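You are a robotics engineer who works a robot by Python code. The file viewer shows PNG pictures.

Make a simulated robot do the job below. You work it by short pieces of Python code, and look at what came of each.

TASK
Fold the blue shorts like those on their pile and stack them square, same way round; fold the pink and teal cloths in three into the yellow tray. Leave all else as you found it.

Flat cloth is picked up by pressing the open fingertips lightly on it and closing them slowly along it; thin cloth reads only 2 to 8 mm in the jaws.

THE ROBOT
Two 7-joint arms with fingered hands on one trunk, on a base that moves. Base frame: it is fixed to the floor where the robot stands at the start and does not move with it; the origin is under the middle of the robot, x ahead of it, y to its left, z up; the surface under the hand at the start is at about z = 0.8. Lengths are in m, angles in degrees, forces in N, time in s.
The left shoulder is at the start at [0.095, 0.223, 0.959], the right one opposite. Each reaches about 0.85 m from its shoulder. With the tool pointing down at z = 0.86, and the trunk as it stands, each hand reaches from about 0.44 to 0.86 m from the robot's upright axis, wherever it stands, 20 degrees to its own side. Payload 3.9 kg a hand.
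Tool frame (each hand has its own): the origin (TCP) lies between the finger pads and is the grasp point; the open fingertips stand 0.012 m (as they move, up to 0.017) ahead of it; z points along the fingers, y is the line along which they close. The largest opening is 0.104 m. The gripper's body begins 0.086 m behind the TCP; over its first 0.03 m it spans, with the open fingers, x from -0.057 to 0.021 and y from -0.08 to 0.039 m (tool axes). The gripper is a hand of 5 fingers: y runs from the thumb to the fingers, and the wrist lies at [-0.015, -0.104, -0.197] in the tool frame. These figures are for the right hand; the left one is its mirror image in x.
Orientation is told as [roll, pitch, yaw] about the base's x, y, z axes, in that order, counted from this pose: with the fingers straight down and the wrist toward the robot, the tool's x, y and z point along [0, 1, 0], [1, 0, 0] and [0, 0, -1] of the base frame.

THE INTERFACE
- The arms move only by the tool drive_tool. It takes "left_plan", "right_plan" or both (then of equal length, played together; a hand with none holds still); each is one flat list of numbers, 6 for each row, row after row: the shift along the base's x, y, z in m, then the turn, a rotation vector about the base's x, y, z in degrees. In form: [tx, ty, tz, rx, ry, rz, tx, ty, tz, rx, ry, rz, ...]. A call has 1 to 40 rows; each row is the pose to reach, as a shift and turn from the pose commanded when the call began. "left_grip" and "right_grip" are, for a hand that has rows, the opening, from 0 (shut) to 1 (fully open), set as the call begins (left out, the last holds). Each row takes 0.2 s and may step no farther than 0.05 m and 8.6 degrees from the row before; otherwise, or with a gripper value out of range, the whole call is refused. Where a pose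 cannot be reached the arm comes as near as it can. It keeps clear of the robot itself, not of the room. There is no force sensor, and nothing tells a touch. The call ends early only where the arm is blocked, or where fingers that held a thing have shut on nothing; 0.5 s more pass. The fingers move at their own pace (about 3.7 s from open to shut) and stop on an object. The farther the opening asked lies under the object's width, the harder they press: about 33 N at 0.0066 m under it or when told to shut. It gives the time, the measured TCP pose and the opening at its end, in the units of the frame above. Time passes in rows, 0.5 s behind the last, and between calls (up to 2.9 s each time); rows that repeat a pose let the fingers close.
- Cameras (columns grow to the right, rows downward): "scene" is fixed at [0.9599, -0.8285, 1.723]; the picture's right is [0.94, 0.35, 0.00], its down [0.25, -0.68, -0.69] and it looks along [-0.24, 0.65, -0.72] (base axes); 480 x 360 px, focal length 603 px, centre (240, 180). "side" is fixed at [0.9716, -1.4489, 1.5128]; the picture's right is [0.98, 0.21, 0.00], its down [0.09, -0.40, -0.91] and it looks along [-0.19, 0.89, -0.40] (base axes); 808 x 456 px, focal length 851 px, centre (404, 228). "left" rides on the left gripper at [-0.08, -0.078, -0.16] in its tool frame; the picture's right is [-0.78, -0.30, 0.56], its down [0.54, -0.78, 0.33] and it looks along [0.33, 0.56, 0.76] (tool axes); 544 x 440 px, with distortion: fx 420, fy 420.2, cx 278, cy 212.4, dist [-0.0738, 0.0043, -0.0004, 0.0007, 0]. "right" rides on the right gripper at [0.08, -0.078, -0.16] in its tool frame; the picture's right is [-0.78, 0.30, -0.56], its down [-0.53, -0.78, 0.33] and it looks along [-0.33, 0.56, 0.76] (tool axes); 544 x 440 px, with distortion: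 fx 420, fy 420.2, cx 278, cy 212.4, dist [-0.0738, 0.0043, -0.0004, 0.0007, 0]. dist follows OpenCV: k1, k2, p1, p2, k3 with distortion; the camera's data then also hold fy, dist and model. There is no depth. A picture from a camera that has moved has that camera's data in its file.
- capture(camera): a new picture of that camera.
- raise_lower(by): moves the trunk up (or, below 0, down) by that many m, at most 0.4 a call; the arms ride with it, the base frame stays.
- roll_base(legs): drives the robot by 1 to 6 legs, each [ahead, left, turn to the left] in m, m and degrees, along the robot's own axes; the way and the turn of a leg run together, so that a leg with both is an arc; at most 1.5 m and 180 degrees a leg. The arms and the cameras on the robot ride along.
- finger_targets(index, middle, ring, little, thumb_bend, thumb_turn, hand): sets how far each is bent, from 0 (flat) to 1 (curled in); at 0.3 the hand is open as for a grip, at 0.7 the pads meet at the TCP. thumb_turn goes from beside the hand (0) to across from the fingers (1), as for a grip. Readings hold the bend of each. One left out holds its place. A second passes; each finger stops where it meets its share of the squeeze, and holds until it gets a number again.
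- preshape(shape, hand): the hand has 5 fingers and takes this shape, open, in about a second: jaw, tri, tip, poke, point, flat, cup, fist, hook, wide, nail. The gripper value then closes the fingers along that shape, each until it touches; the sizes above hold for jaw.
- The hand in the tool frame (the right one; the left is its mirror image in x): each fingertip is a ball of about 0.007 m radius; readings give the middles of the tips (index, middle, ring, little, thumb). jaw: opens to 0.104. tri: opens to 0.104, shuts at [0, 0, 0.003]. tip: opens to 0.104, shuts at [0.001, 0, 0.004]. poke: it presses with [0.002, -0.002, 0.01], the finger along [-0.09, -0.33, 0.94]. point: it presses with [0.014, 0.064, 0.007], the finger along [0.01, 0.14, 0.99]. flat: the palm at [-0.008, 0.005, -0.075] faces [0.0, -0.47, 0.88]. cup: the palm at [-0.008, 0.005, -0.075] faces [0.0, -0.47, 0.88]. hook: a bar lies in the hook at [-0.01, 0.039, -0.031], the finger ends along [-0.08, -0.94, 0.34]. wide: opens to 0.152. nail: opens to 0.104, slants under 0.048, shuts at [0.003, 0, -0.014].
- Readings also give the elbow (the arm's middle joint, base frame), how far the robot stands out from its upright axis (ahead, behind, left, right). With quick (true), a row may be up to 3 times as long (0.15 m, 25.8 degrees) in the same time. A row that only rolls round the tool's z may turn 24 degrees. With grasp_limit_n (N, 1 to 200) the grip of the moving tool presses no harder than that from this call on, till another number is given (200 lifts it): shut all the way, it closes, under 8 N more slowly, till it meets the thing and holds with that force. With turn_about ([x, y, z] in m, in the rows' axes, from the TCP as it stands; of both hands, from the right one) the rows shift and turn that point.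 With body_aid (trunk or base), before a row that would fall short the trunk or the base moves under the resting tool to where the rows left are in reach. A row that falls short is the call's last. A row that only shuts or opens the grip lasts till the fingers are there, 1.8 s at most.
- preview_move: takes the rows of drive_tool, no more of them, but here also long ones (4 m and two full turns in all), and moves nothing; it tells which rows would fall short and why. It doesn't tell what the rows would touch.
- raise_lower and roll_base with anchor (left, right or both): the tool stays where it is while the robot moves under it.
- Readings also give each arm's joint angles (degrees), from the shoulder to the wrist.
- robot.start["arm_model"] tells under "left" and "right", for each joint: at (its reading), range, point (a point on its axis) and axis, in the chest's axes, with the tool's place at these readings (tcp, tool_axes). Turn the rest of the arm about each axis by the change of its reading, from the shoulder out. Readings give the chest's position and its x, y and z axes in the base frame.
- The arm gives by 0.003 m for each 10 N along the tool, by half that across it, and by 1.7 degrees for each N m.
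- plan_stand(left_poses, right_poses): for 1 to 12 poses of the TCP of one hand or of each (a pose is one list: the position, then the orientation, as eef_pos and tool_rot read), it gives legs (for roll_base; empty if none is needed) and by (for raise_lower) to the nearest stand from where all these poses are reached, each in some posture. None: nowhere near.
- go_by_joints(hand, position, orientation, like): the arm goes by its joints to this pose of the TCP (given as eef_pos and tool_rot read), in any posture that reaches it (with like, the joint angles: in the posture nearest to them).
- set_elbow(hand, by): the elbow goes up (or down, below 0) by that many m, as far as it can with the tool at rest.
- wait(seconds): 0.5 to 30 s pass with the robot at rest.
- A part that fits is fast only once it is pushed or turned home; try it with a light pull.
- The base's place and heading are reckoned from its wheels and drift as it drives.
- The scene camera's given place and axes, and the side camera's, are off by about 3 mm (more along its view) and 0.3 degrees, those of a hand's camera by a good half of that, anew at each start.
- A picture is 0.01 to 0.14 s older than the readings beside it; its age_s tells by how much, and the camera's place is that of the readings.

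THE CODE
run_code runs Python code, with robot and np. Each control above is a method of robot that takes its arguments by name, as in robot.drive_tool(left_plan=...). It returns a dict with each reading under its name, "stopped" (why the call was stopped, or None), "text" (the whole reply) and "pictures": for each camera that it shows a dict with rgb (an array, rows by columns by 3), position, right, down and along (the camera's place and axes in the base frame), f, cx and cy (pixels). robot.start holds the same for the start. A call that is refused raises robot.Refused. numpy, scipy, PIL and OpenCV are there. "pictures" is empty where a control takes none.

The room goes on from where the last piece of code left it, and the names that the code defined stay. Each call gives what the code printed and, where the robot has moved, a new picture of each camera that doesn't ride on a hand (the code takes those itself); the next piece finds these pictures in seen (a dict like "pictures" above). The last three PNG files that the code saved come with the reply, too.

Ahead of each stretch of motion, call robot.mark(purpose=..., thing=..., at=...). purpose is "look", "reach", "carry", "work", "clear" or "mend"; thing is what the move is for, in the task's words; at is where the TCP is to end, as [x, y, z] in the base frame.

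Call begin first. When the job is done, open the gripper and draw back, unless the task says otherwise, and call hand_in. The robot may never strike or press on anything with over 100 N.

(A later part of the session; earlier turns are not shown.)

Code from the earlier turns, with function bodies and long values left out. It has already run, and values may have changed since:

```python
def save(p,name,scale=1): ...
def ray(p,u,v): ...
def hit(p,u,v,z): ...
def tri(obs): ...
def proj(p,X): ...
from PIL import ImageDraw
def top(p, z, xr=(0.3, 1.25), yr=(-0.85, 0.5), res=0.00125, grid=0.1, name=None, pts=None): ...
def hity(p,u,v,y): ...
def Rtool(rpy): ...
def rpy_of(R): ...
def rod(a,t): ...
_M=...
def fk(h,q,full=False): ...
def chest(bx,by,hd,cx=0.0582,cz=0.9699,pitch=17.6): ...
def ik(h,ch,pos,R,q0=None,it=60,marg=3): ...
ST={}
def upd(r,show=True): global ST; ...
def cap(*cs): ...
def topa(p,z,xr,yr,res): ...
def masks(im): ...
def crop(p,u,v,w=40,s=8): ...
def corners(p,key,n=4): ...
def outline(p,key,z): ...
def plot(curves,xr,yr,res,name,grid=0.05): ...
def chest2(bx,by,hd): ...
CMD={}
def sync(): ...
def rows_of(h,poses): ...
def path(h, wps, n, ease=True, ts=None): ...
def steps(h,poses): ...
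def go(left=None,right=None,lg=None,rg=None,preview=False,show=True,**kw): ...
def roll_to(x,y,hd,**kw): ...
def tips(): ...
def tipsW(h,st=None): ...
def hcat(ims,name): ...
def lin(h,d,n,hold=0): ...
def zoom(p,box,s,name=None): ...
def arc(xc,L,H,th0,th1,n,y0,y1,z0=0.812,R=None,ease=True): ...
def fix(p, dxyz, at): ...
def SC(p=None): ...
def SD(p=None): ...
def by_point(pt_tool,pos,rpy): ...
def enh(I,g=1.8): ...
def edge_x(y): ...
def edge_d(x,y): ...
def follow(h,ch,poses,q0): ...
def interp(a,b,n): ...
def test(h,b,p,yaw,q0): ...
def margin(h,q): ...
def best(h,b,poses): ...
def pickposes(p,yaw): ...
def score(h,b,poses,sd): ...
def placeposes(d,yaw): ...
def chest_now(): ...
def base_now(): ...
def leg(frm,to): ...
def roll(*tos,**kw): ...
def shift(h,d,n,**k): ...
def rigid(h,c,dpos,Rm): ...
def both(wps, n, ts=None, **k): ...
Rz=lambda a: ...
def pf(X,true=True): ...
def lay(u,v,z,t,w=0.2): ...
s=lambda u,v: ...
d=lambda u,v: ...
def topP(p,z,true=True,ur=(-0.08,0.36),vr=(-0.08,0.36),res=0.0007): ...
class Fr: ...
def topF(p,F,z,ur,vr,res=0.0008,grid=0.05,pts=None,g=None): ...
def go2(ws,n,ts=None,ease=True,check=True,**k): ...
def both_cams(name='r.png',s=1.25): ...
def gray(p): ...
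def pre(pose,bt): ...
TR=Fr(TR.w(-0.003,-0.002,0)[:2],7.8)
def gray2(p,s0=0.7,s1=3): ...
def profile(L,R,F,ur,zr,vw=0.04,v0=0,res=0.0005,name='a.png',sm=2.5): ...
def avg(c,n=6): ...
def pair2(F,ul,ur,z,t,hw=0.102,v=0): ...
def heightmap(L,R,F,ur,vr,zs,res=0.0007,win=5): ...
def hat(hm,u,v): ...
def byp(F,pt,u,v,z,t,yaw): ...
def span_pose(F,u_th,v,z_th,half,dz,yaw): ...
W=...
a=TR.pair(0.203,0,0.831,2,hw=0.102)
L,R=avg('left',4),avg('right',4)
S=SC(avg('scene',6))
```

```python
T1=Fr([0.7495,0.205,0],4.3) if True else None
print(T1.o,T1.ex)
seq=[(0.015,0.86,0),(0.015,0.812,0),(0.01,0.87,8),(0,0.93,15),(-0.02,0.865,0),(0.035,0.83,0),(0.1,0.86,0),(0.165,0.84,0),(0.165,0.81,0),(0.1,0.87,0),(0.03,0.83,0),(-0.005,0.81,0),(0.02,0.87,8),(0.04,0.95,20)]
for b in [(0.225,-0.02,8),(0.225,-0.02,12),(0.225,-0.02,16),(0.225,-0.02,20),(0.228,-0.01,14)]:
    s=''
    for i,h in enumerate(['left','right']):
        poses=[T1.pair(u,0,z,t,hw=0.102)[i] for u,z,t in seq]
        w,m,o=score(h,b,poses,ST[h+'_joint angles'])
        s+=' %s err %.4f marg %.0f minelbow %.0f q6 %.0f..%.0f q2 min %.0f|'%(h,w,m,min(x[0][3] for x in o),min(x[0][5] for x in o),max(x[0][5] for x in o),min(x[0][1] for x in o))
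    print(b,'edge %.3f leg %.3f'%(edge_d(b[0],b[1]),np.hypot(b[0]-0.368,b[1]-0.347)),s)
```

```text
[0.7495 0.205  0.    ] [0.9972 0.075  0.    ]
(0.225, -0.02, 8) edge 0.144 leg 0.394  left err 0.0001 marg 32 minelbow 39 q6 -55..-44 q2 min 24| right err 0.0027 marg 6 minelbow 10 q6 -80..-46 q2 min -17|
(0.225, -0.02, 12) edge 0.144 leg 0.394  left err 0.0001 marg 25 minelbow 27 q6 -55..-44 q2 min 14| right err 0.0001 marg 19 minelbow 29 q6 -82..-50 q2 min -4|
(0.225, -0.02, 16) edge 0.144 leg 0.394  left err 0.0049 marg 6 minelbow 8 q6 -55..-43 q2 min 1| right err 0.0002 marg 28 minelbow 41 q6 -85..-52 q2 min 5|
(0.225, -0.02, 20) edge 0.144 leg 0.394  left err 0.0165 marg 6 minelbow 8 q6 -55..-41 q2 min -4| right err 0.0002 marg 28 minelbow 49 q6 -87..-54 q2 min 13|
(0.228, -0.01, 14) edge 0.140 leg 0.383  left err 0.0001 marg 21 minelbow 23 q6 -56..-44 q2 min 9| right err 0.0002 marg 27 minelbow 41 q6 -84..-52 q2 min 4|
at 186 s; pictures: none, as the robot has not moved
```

```python
B1=(0.226,-0.015,12.5)
hv=T1.pair(0.015,0,0.915,0,hw=0.102)
end=(pre(hv[0],B1),pre(hv[1],B1))
print([TR.l(e[0]) for e in end])
robot.mark(purpose='clear',thing='pink cloth',at=[float(x) for x in end[0][0]])
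up=TR.pair(0.215,0.0,0.875,6,hw=0.102)
mid=TR.pair(0.15,0.06,0.91,3,hw=0.102)
go2([up,mid,end],11,lg=0.3,rg=0.3)
L,R=avg('left',3),avg('right',3)
hcat([topF(p,TR,0.812,(0,0.33),(-0.2,0.2),res=0.0007,grid=0.02) for p in (L,R)],'c.png')
both_cams('b.png')
```

```text
[array([0.0969, 0.2762, 0.915 ]), array([0.0484, 0.078 , 0.915 ])]
t 189.1 stopped None
  left [0.9274, -0.6286, 0.9146] [-0.1, -0.3, -13.8] op 0.0304 q [89.0, 47.0, -85.7, 94.0, 65.3, -59.2, 36.6] el [0.597, -0.391, 1.111]
  right [0.9063, -0.8321, 0.9148] [-0.4, 0.1, 2.1] op 0.0311 q [98.4, 17.0, -98.5, 91.2, 56.8, -74.6, 81.2] el [0.707, -1.137, 1.151]
  base [0.3473, -0.8523, 2.3] chest [0.3403, -0.8498, 1.1338] pitch 4.4 trunk [-0.25, 0.142] out [0.65, 0.39, 0.52, 0.36]
at 189 s; pictures: scene, side, c.png, b.png
```

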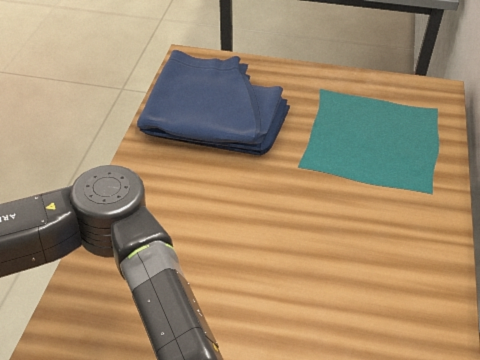

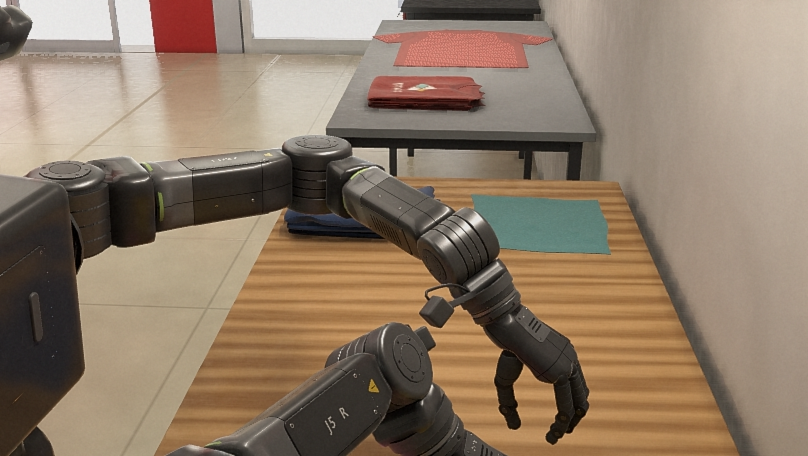

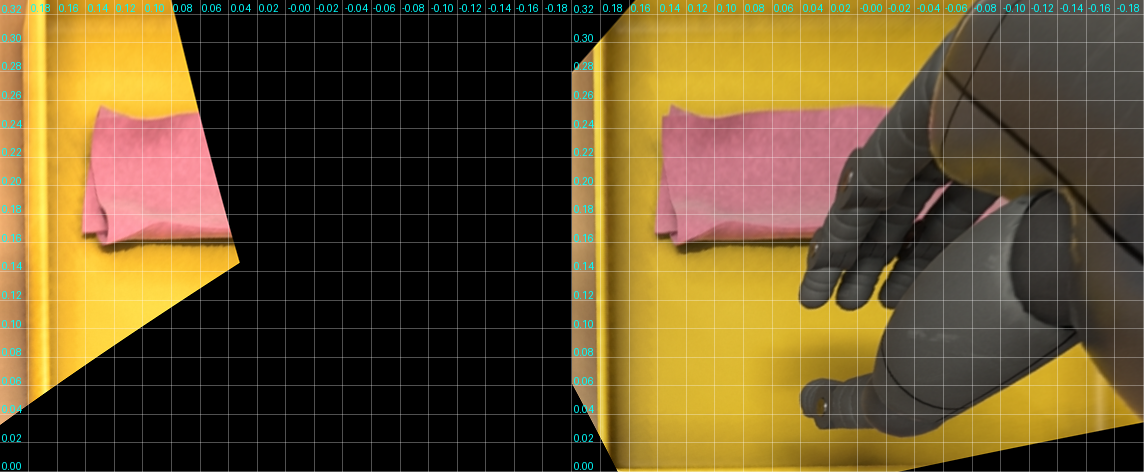

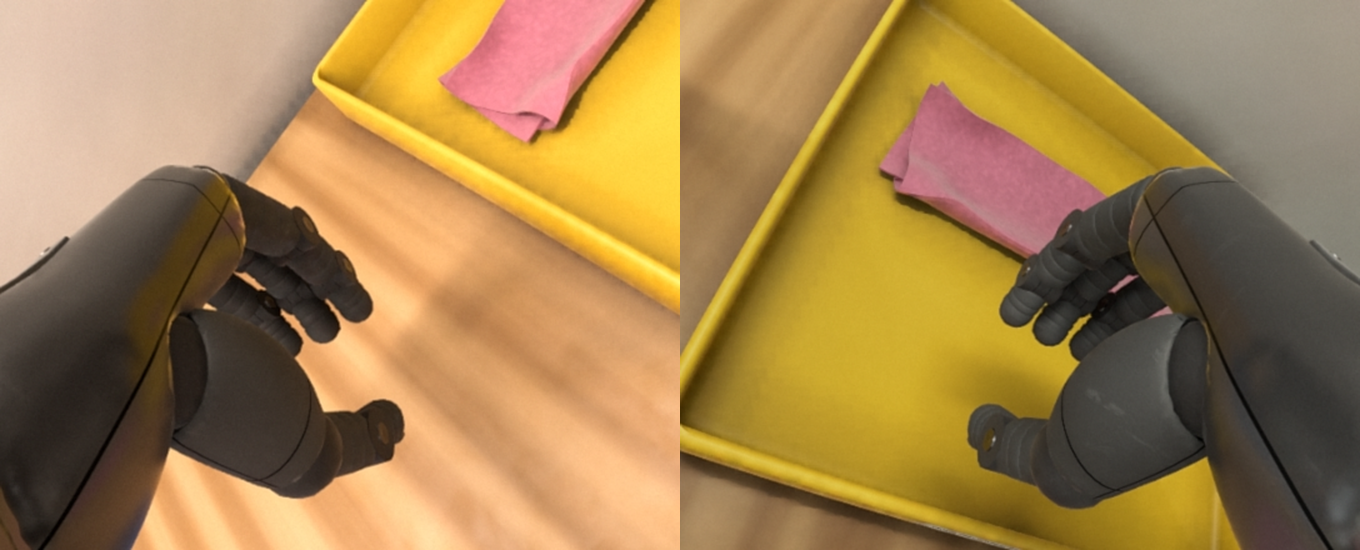

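```python
D=SD(avg('side',4))
tp=tipsW('left'); u,v=proj(D,tp); print(np.c_[u,v].round(1))
box=(480,340,620,456); s=6
im=zoom(D,box,s); d=ImageDraw.Draw(im)
for a,b in zip(u,v): d.ellipse([(a-box[0])*s-5,(b-box[1])*s-5,(a-box[0])*s+5,(b-box[1])*s+5],outline=(255,0,0))
im.save('a.png')
```

```text
[[538.1 430.1]
 [543.1 421.7]
 [546.4 411.4]
 [553.4 396.1]
 [501.6 415.3]]
at 189 s; pictures: a.png
```

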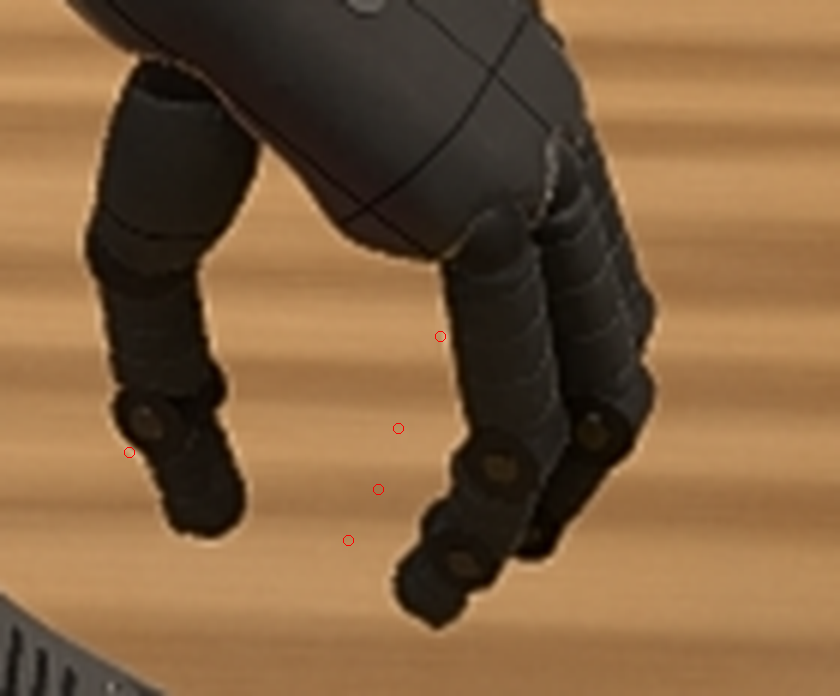

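```python
for (a,b),i in [((431,588),0),((205,500),4)]:
    X=hit(D,box[0]+a/6,box[1]+b/6,tp[i][2]); print((X-tp[i]).round(4))
```

```text
[ 0.0161 -0.0111  0.    ]
[ 0.0158 -0.012   0.    ]
at 189 s; pictures: none, as the robot has not moved
```

```python
robot.mark(purpose='reach',thing='teal cloth',at=[float(x) for x in hv[0][0]])
r=roll((0.210,-0.008,12.5))
print(r['text'][:300])
L,R=avg('left',3),avg('right',3)
hcat([topF(p,T1,0.801,(-0.1,0.33),(-0.2,0.2),res=0.0007,grid=0.02) for p in (L,R)],'c.png')
both_cams('b.png')
```

```text
t 194.2 stopped None
  left [0.728, 0.3004, 0.9152] [-0.1, -0.3, -2.8] op 0.0304 q [89.0, 46.9, -85.7, 94.1, 65.2, -59.3, 36.7] el [0.359, 0.471, 1.111]
  right [0.7469, 0.097, 0.9149] [-0.3, 0.1, 13.2] op 0.0311 q [98.3, 17.1, -98.5, 91.2, 56.8, -74.5, 81.1] el [0.609, -0.24, 1.151]
  base [0.2, -0.0282, 13.0] chest [0.1941, -0.0285, 1.1338] pitch 4.4 trunk [-0.249, 0.142] out [0.65, 0.39, 0.52, 0.36]
  heading by chest 13.28
time: 194.2
left_eef_pos: [0.728, 0.3004, 0.9152]
left_tool_rot: [-0.1, -0.3, -2.8]
left_opening: 0.0304
left_shape: jaw
left_bend: [0.58, 0.58, 0.58, 0.58, 0.59, 1.0]
left_fingertips: [[-0.0061, 0.0232, 0.0046], [0.0111, 0.0235, 0.0043], [0.0272, 0.0222, 0.0008], [0.0426, 0.0251, -0.0118], [0.0005,
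at 194 s; pictures: scene, side, c.png, b.png
```

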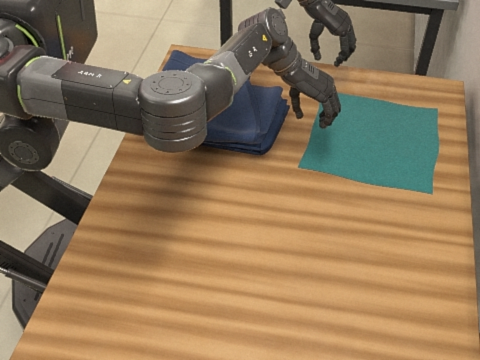

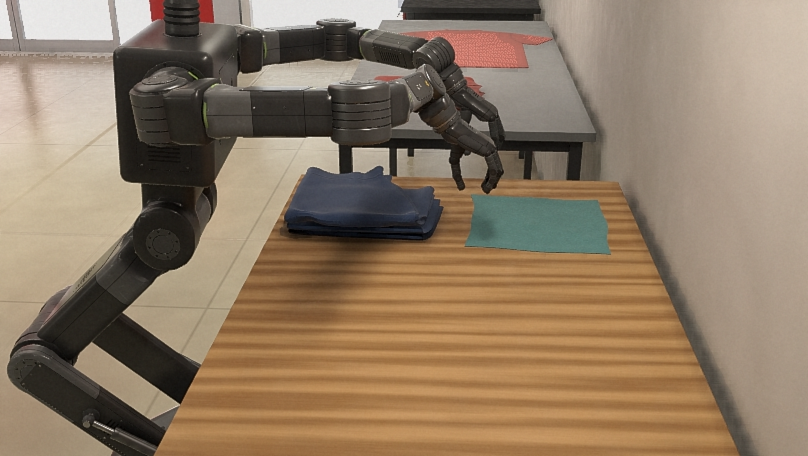

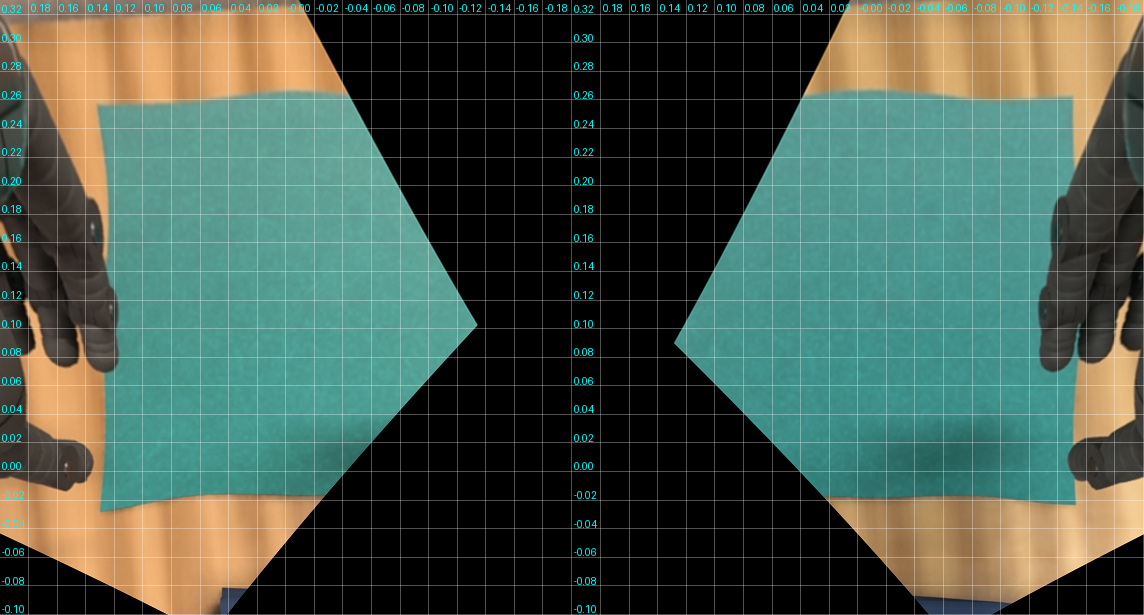

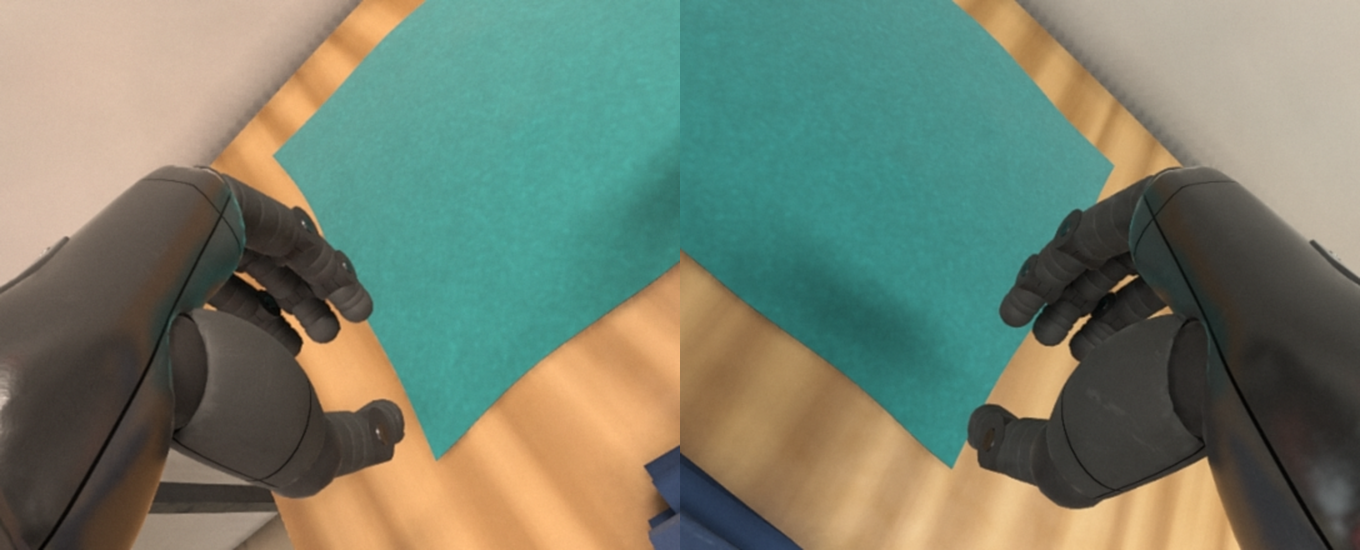

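```python
T2=Fr(T1.w(-0.02,-0.012,0),4.3)
p0=pair2(T2,0.013,0.015,0.8085,0)
robot.mark(purpose='reach',thing='teal cloth',at=[float(x) for x in p0[0][0]])
go2([pair2(T2,0.013,0.015,0.85,0),p0],8,show=False)
print([T2.l(ST[h+'_eef_pos']).round(4) for h in ['left','right']])
p1=pair2(T2,0.015,0.017,0.8085,0)
go2([p1,p1],7,ts=[0.75,1],ease=False,lg=0,rg=0)
print([T2.l(ST[h+'_eef_pos']).round(4) for h in ['left','right']])
L,R=avg('left',3),avg('right',3)
hcat([topF(p,T2,0.802,(-0.1,0.33),(-0.2,0.2),res=0.0007,grid=0.02) for p in (L,R)],'c.png')
both_cams('b.png')
```

```text
[array([0.0132, 0.1023, 0.8122]), array([ 0.0155, -0.1015,  0.8124])]
t 199.6 stopped None
  left [0.7381, 0.2943, 0.812] [0.0, -0.2, -3.8] op 0.0 q [78.4, 42.7, -88.0, 86.9, 56.7, -48.9, 37.6] el [0.37, 0.455, 1.063]
  right [0.7553, 0.0923, 0.8131] [0.0, -0.3, 12.3] op 0.0 q [88.4, 15.8, -103.8, 85.8, 46.4, -66.9, 85.8] el [0.608, -0.233, 1.094]
  base [0.1999, -0.0282, 13.0] chest [0.1922, -0.0286, 1.1338] pitch 4.3 trunk [-0.249, 0.142] out [0.64, 0.39, 0.5, 0.36]
[array([0.0153, 0.1019, 0.812 ]), array([ 0.0173, -0.1008,  0.8131])]
at 200 s; pictures: scene, side, c.png, b.png
```

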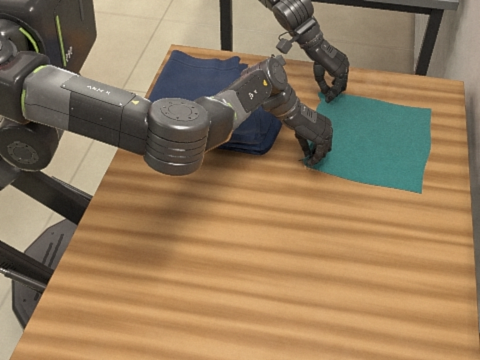

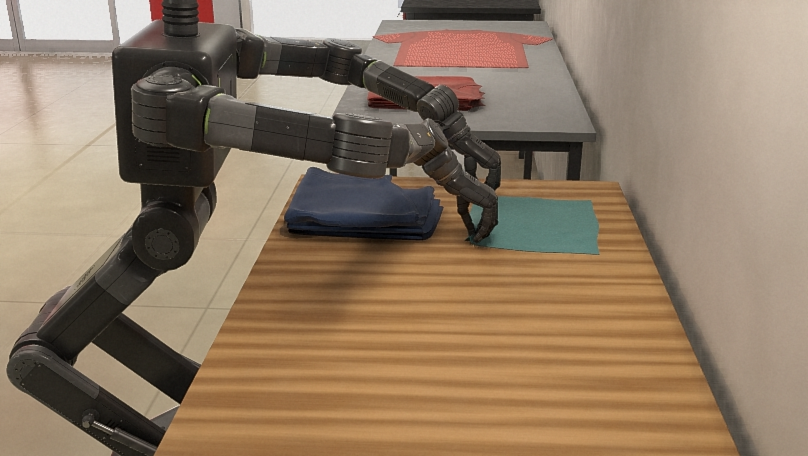

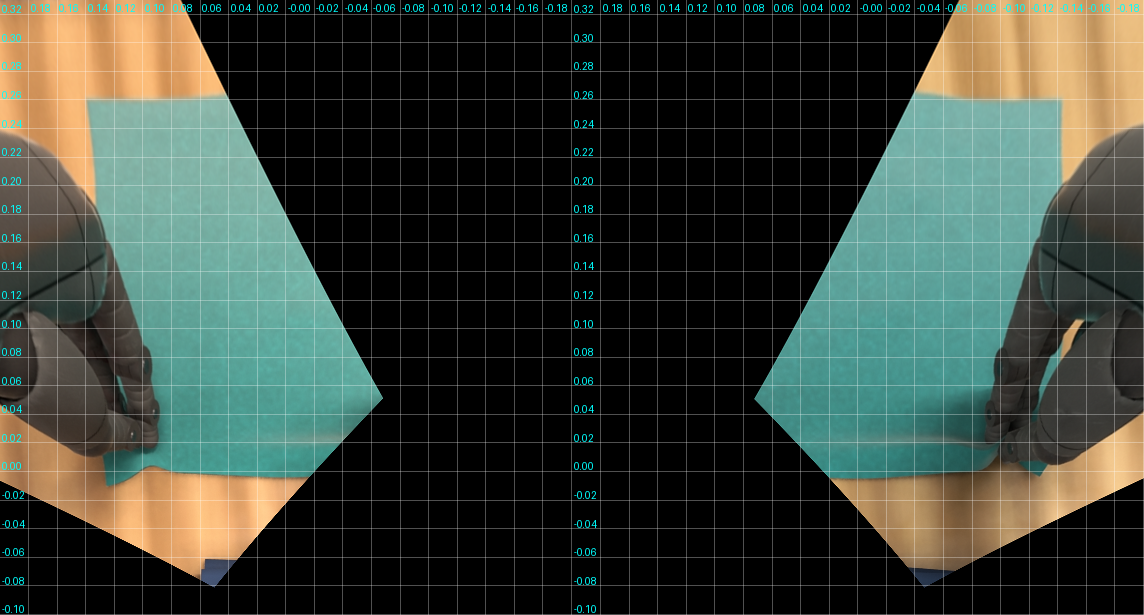

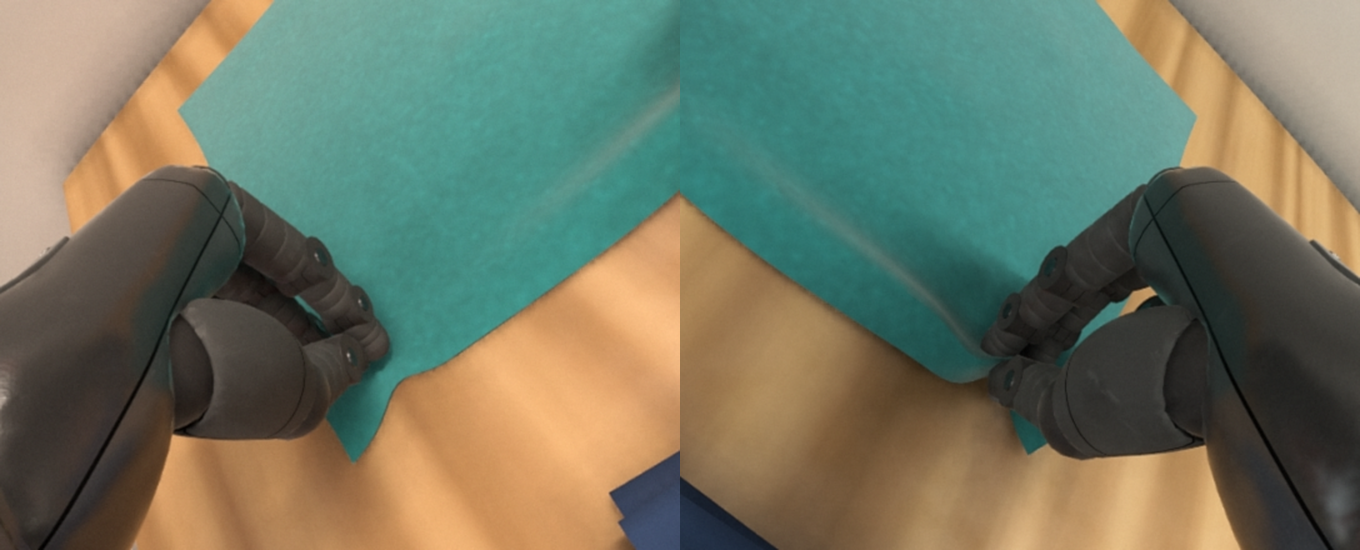

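```python
for h in ['left','right']: print(h,ST[h+'_bend'],ST[h+'_fingertips'])
L,R=avg('left',6),avg('right',6)
hcat([zoom(L,(220,220,380,390),4),zoom(R,(180,220,340,390),4)],'b.png')
S=SC(avg('scene',5));D=SD(avg('side',5))
hcat([zoom(S,(285,60,385,180),6),zoom(D,(440,160,540,265),6)],'a.png')
```

```text
left [0.71, 0.72, 0.72, 0.72, 0.73, 1.0] [[-0.0069, 0.0054, 0.0031], [0.0123, 0.0006, 0.0029], [0.0279, -0.0003, 0.0005], [0.0431, 0.002, -0.0123], [0.001, 0.0041, -0.0001]]
right [0.7, 0.7, 0.72, 0.72, 0.71, 1.0] [[0.007, 0.0055, 0.0035], [-0.0086, 0.0043, 0.0045], [-0.0263, -0.0005, 0.0001], [-0.0432, 0.0021, -0.0118], [-0.0014, -0.0053, 0.0029]]
at 200 s; pictures: b.png, a.png
```

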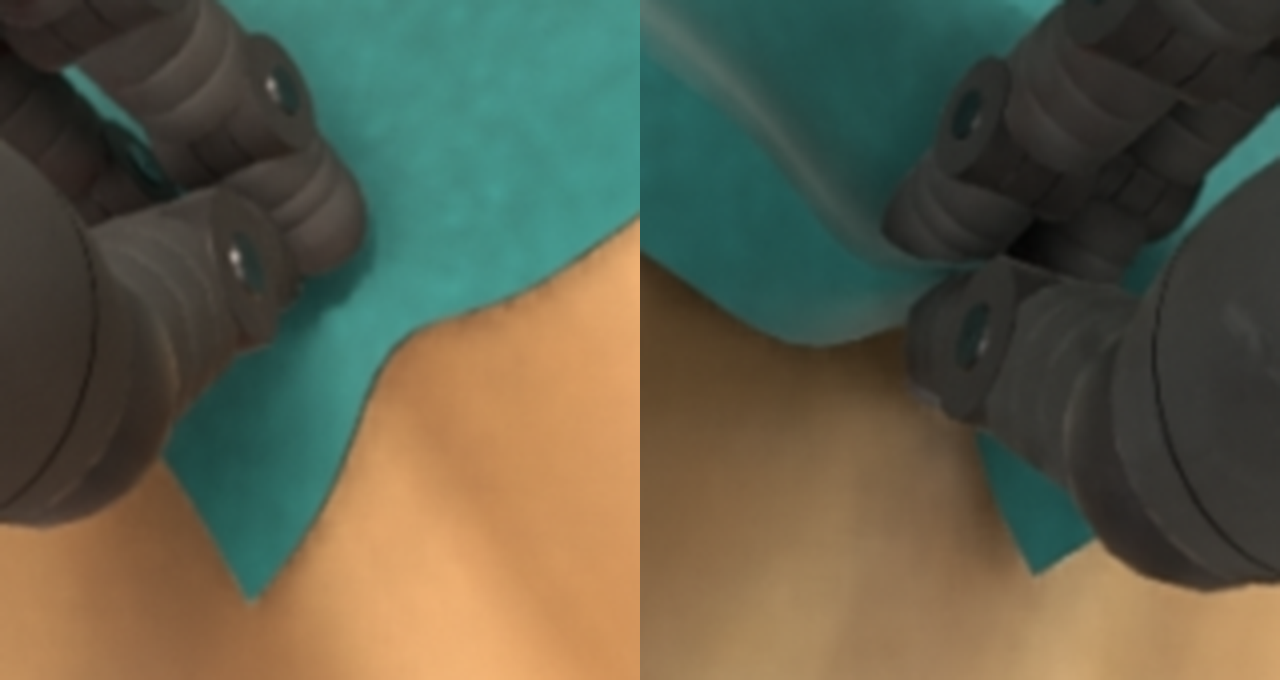

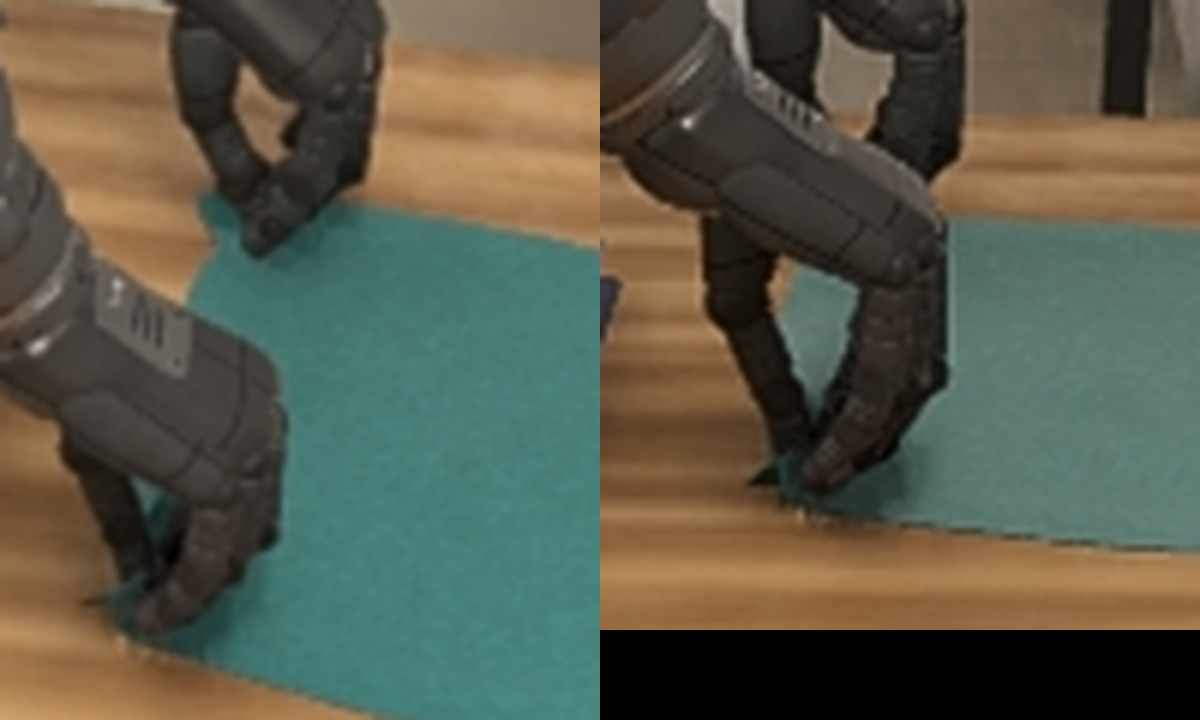

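```python
q=pair2(T2,0.006,0.017,0.83,0)[0]
robot.mark(purpose='mend',thing='teal cloth',at=[float(x) for x in q[0]])
go(left=path('left',[(CMD['left'][0]+np.array([0,0,0.015]),CMD['left'][1]),q],6,ts=[0.3,1],ease=False),lg=0.4)
L,R=avg('left',4),avg('right',4)
hcat([topF(p,T2,0.802,(-0.1,0.33),(-0.2,0.2),res=0.0007,grid=0.02) for p in (L,R)],'c.png')
both_cams('b.png')
print(ST['left_fingertips'])
```

```text
t 201.2 stopped None
  left [0.7284, 0.2941, 0.8306] [0.1, 0.0, -3.8] op 0.0406 q [80.8, 44.7, -88.7, 90.8, 57.7, -51.1, 38.9] el [0.364, 0.462, 1.074]
  right [0.7555, 0.0925, 0.8131] [0.0, -0.3, 12.3] op 0.0 q [88.5, 15.9, -103.8, 86.0, 46.4, -67.0, 85.9] el [0.608, -0.233, 1.094]
  base [0.1999, -0.0282, 13.0] chest [0.1928, -0.0282, 1.1335] pitch 4.3 trunk [-0.249, 0.142] out [0.66, 0.39, 0.51, 0.36]
[[-0.0061, 0.0278, 0.0031], [0.0103, 0.0273, 0.0036], [0.0279, 0.0289, -0.0003], [0.0435, 0.03, -0.0125], [-0.0002, -0.0279, 0.0034]]
at 201 s; pictures: scene, side, c.png, b.png
```

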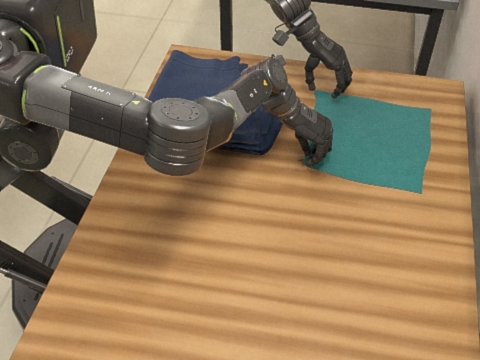

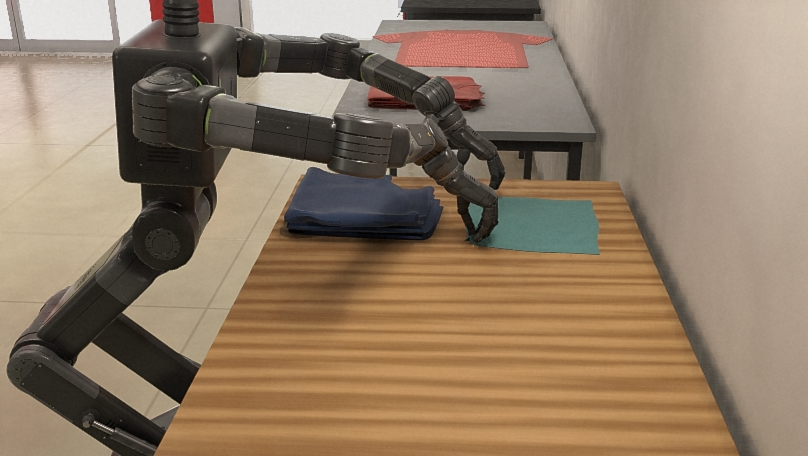

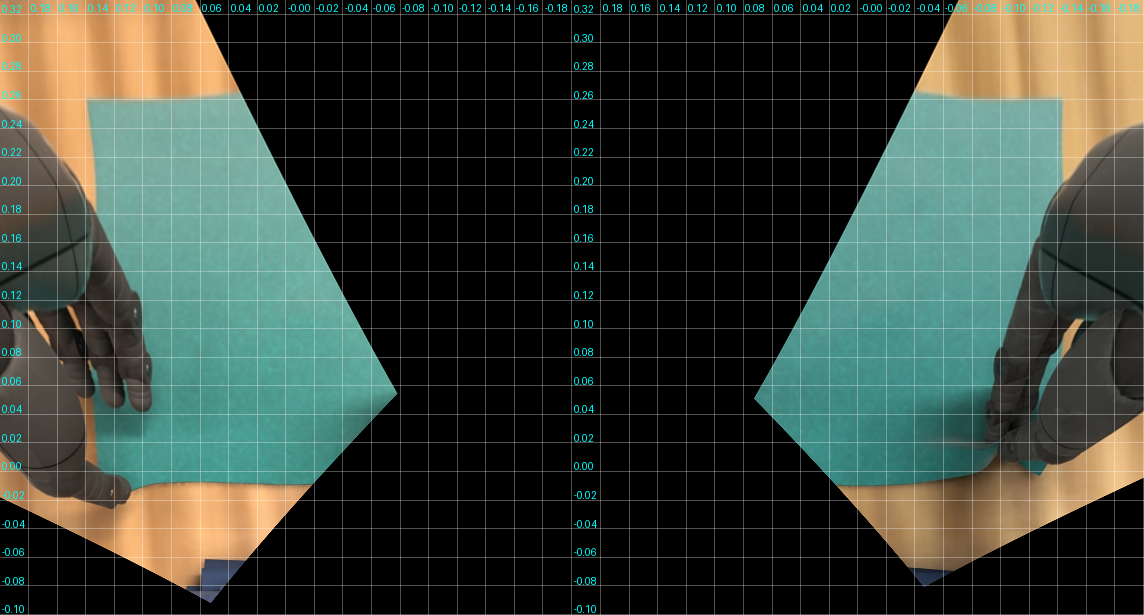

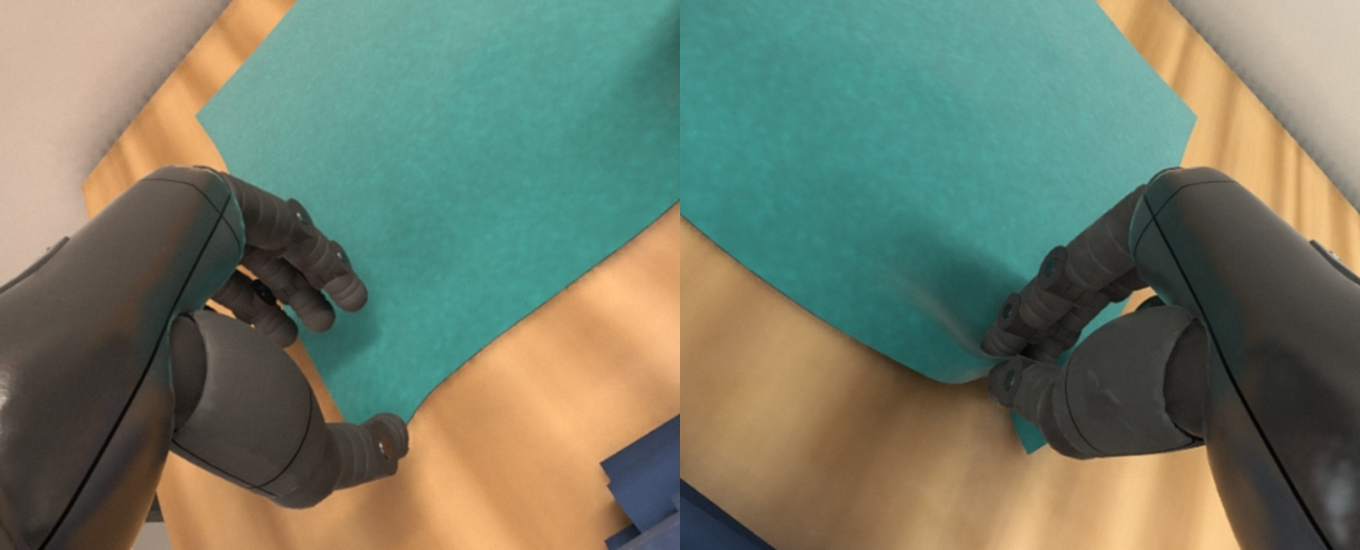

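```python
q=pair2(T2,0.018,0.017,0.8085,0)[0]
robot.mark(purpose='mend',thing='teal cloth',at=[float(x) for x in q[0]])
go(left=path('left',[(q[0]+np.array([0,0,0.012]),q[1]),q],4),show=False)
go(left=[q]*8,lg=0)
L,R=avg('left',4),avg('right',4)
hcat([topF(p,T2,0.802,(-0.1,0.33),(-0.2,0.2),res=0.0007,grid=0.02) for p in (L,R)],'c.png')
both_cams('b.png')
print(ST['left_fingertips'])
```

```text
t 206.1 stopped None
  left [0.741, 0.2936, 0.8125] [0.1, -0.2, -3.9] op 0.0 q [79.0, 42.2, -88.6, 86.2, 57.3, -48.7, 37.4] el [0.373, 0.453, 1.064]
  right [0.7555, 0.0923, 0.8131] [0.0, -0.3, 12.3] op 0.0 q [88.4, 15.8, -103.8, 85.8, 46.4, -66.8, 85.8] el [0.608, -0.233, 1.094]
  base [0.1999, -0.0282, 13.0] chest [0.1921, -0.0288, 1.1335] pitch 4.3 trunk [-0.249, 0.142] out [0.65, 0.39, 0.5, 0.36]
[[-0.0059, -0.0021, 0.0033], [0.0109, 0.0056, 0.0036], [0.0276, -0.0007, 0.0002], [0.0433, 0.0025, -0.0124], [0.0012, -0.0057, 0.0038]]
at 206 s; pictures: scene, side, c.png, b.png
```

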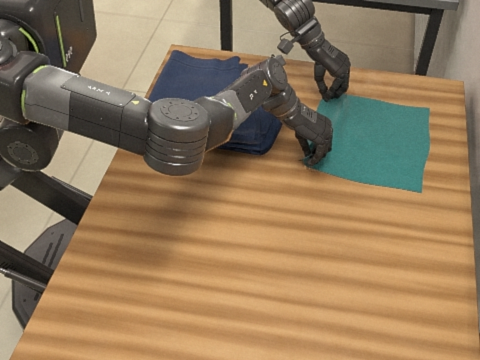

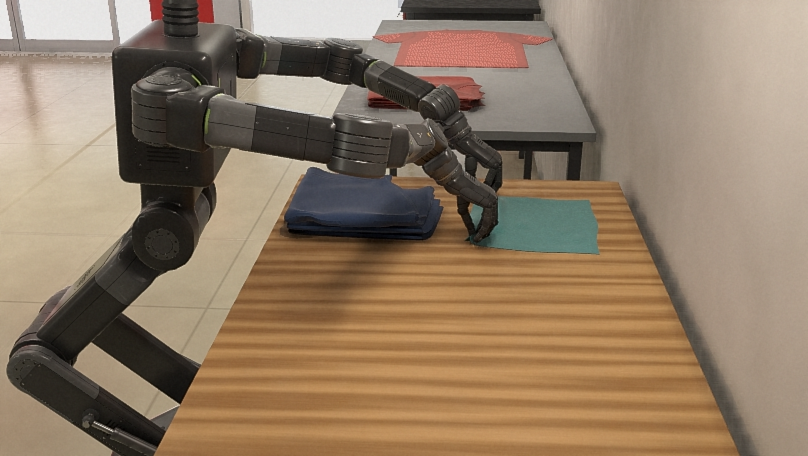

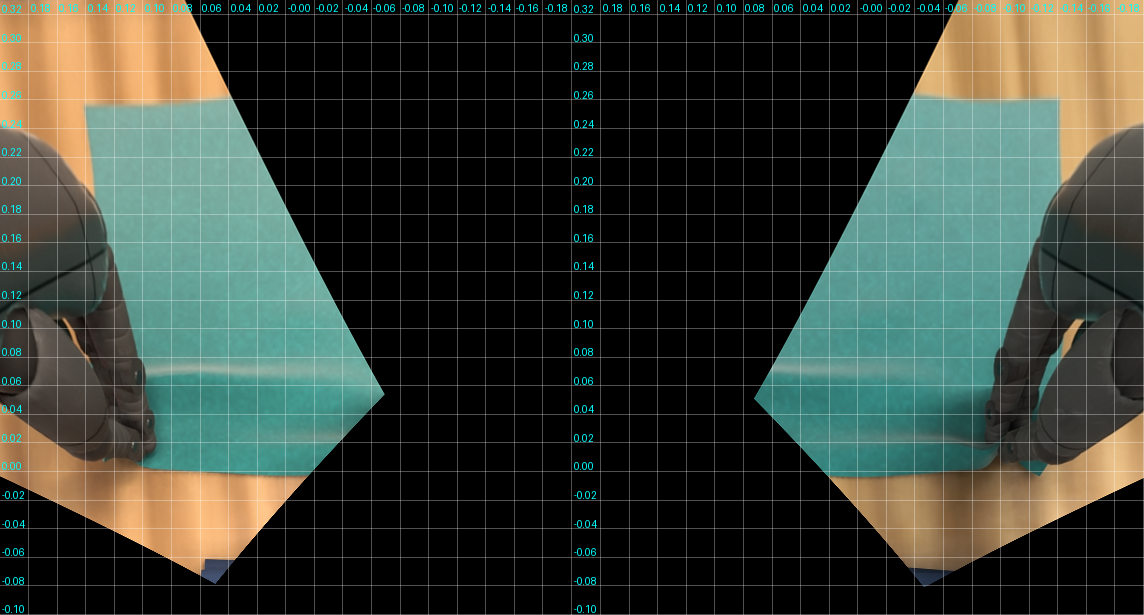

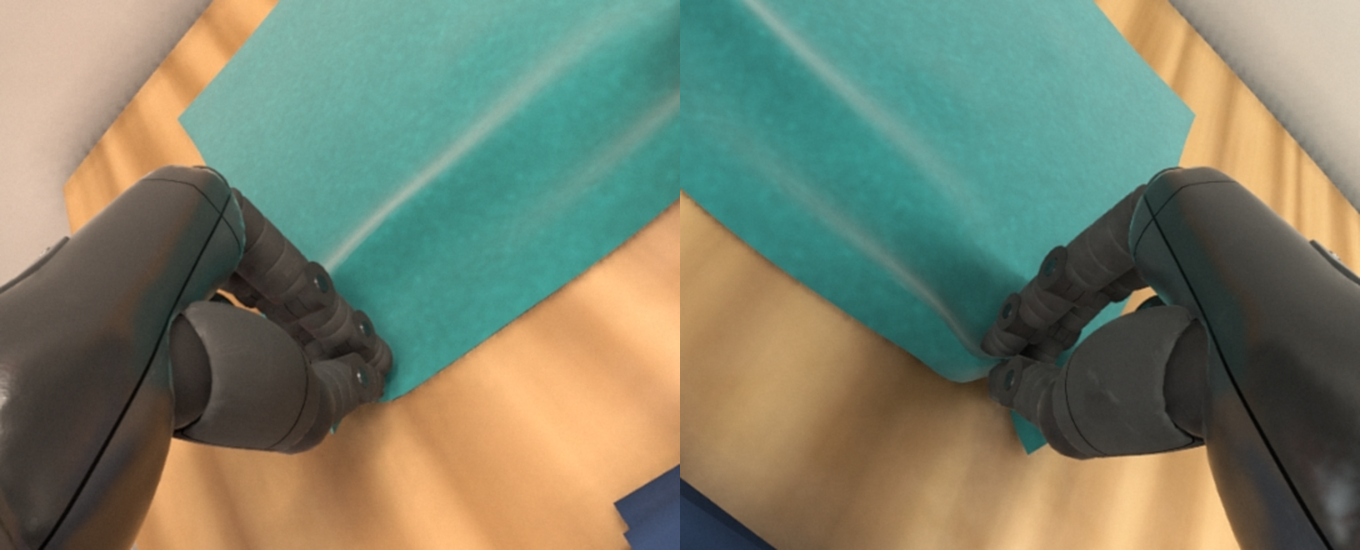

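```python
q=pair2(T2,0.008,0.017,0.826,-2)[0]
robot.mark(purpose='mend',thing='teal cloth',at=[float(x) for x in q[0]])
go(left=path('left',[(CMD['left'][0]+np.array([0,0,0.014]),CMD['left'][1]),q],7,ts=[0.25,1],ease=False),lg=0.45)
L,R=avg('left',4),avg('right',4)
hcat([topF(p,T2,0.802,(-0.1,0.33),(-0.2,0.2),res=0.0007,grid=0.02) for p in (L,R)],'c.png')
both_cams('b.png')
print(ST['left_fingertips'])
```

```text
t 207.9 stopped None
  left [0.7301, 0.2947, 0.8263] [-0.4, 1.9, -3.8] op 0.0458 q [80.5, 43.5, -87.9, 88.4, 60.3, -52.2, 36.4] el [0.369, 0.458, 1.072]
  right [0.7556, 0.0925, 0.8131] [0.0, -0.3, 12.3] op 0.0 q [88.5, 15.9, -103.8, 86.0, 46.4, -67.0, 85.9] el [0.608, -0.233, 1.094]
  base [0.1999, -0.0282, 13.0] chest [0.1929, -0.0281, 1.1335] pitch 4.3 trunk [-0.249, 0.142] out [0.66, 0.39, 0.5, 0.36]
[[-0.0062, 0.0311, 0.004], [0.0109, 0.0301, 0.004], [0.0268, 0.0305, 0.0007], [0.0425, 0.0325, -0.012], [0.0004, -0.0312, 0.0028]]
at 208 s; pictures: scene, side, c.png, b.png
```

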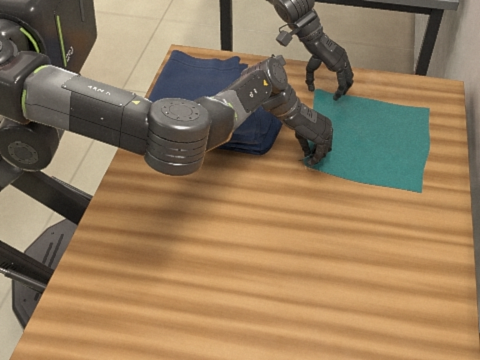

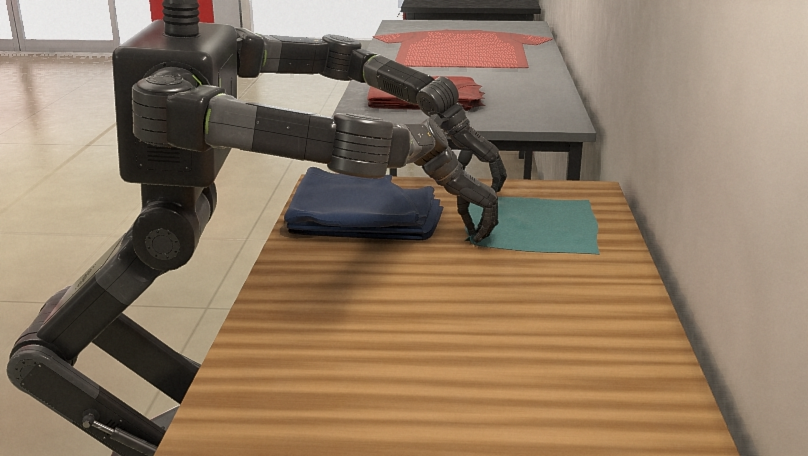

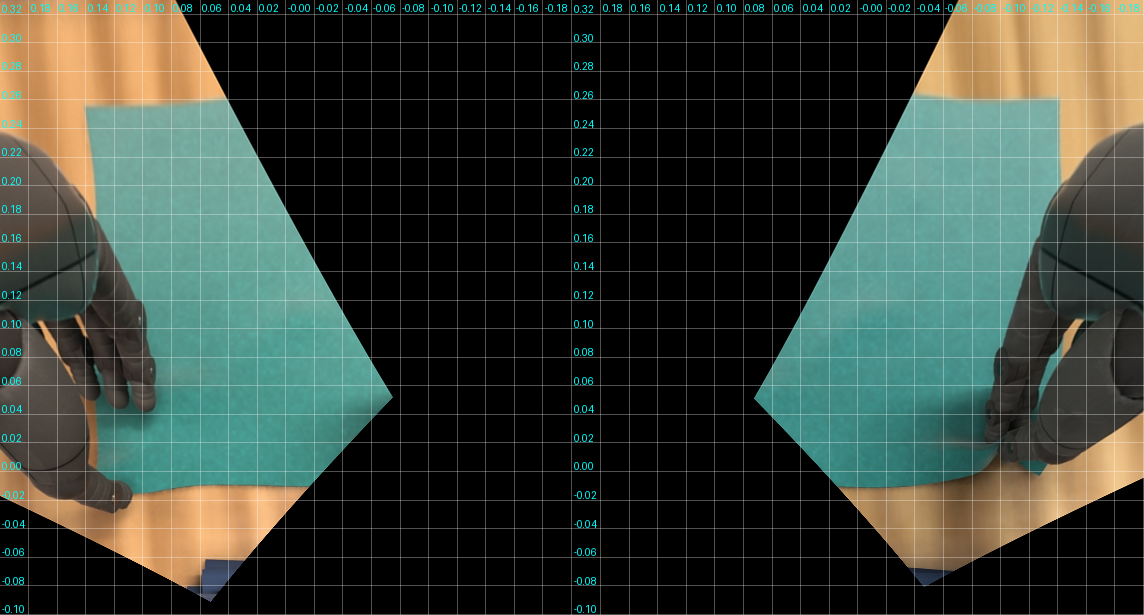

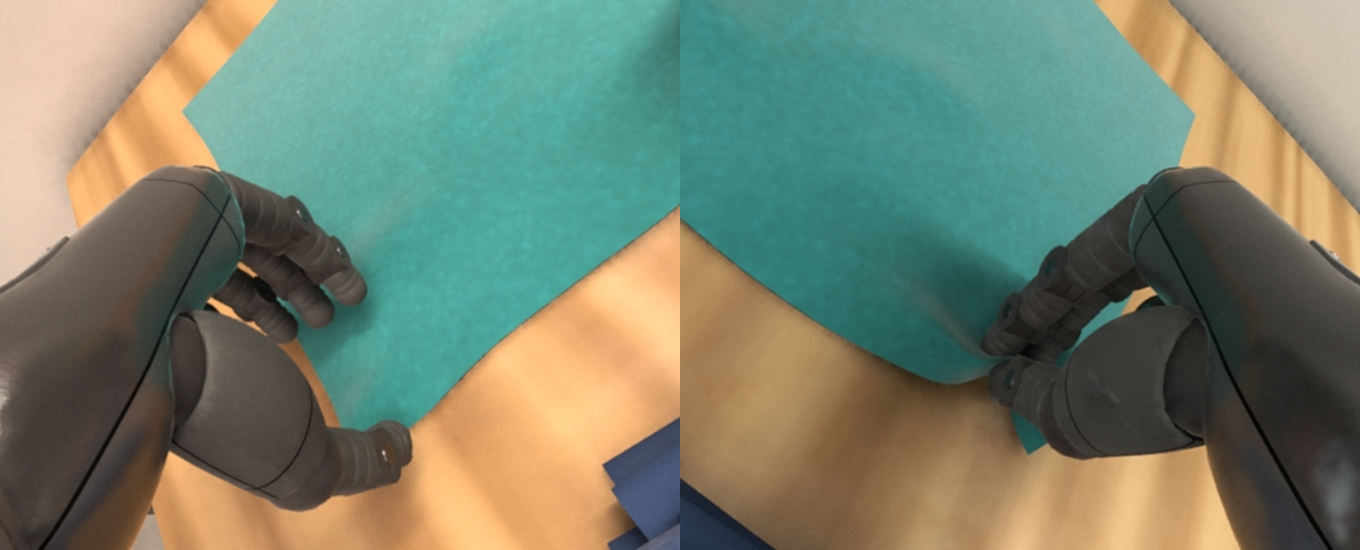

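```python
q=T2.pair(0.009,0.011,0.8065,-0.7,hw=0.102)[0]
robot.mark(purpose='mend',thing='teal cloth',at=[float(x) for x in q[0]])
go(left=path('left',[(q[0]+np.array([0,0,0.012]),q[1]),q],4),show=False)
print(ST['left_fingertips'],ST['left_tool_rot'],T2.l(ST['left_eef_pos']))
go(left=[q]*9,lg=0)
L,R=avg('left',4),avg('right',4)
hcat([topF(p,T2,0.802,(-0.1,0.33),(-0.2,0.2),res=0.0007,grid=0.02) for p in (L,R)],'c.png')
both_cams('b.png')
print(ST['left_fingertips'])
```

```text
[[-0.006, 0.0297, 0.004], [0.0108, 0.0284, 0.0049], [0.0268, 0.0305, 0.0007], [0.0425, 0.0325, -0.012], [0.0004, -0.0312, 0.0028]] [0.1, 0.0, -3.9] [0.01   0.1131 0.8122]
t 213.2 stopped None
  left [0.7317, 0.3048, 0.8131] [-0.1, 0.2, -3.9] op 0.0 q [79.1, 44.3, -89.2, 87.3, 58.5, -48.1, 36.4] el [0.363, 0.46, 1.068]
  right [0.7553, 0.0923, 0.8132] [0.0, -0.4, 12.3] op 0.0 q [88.3, 15.8, -103.9, 85.6, 46.3, -66.7, 85.8] el [0.608, -0.233, 1.094]
  base [0.1999, -0.0282, 13.0] chest [0.1914, -0.0289, 1.1346] pitch 4.2 trunk [-0.249, 0.142] out [0.64, 0.39, 0.51, 0.36]
[[-0.0058, 0.0077, 0.0054], [0.01, 0.005, 0.0026], [0.0276, -0.0005, 0.0002], [0.0419, 0.0023, -0.0118], [-0.0021, -0.0039, 0.0029]]
at 213 s; pictures: scene, side, c.png, b.png
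```

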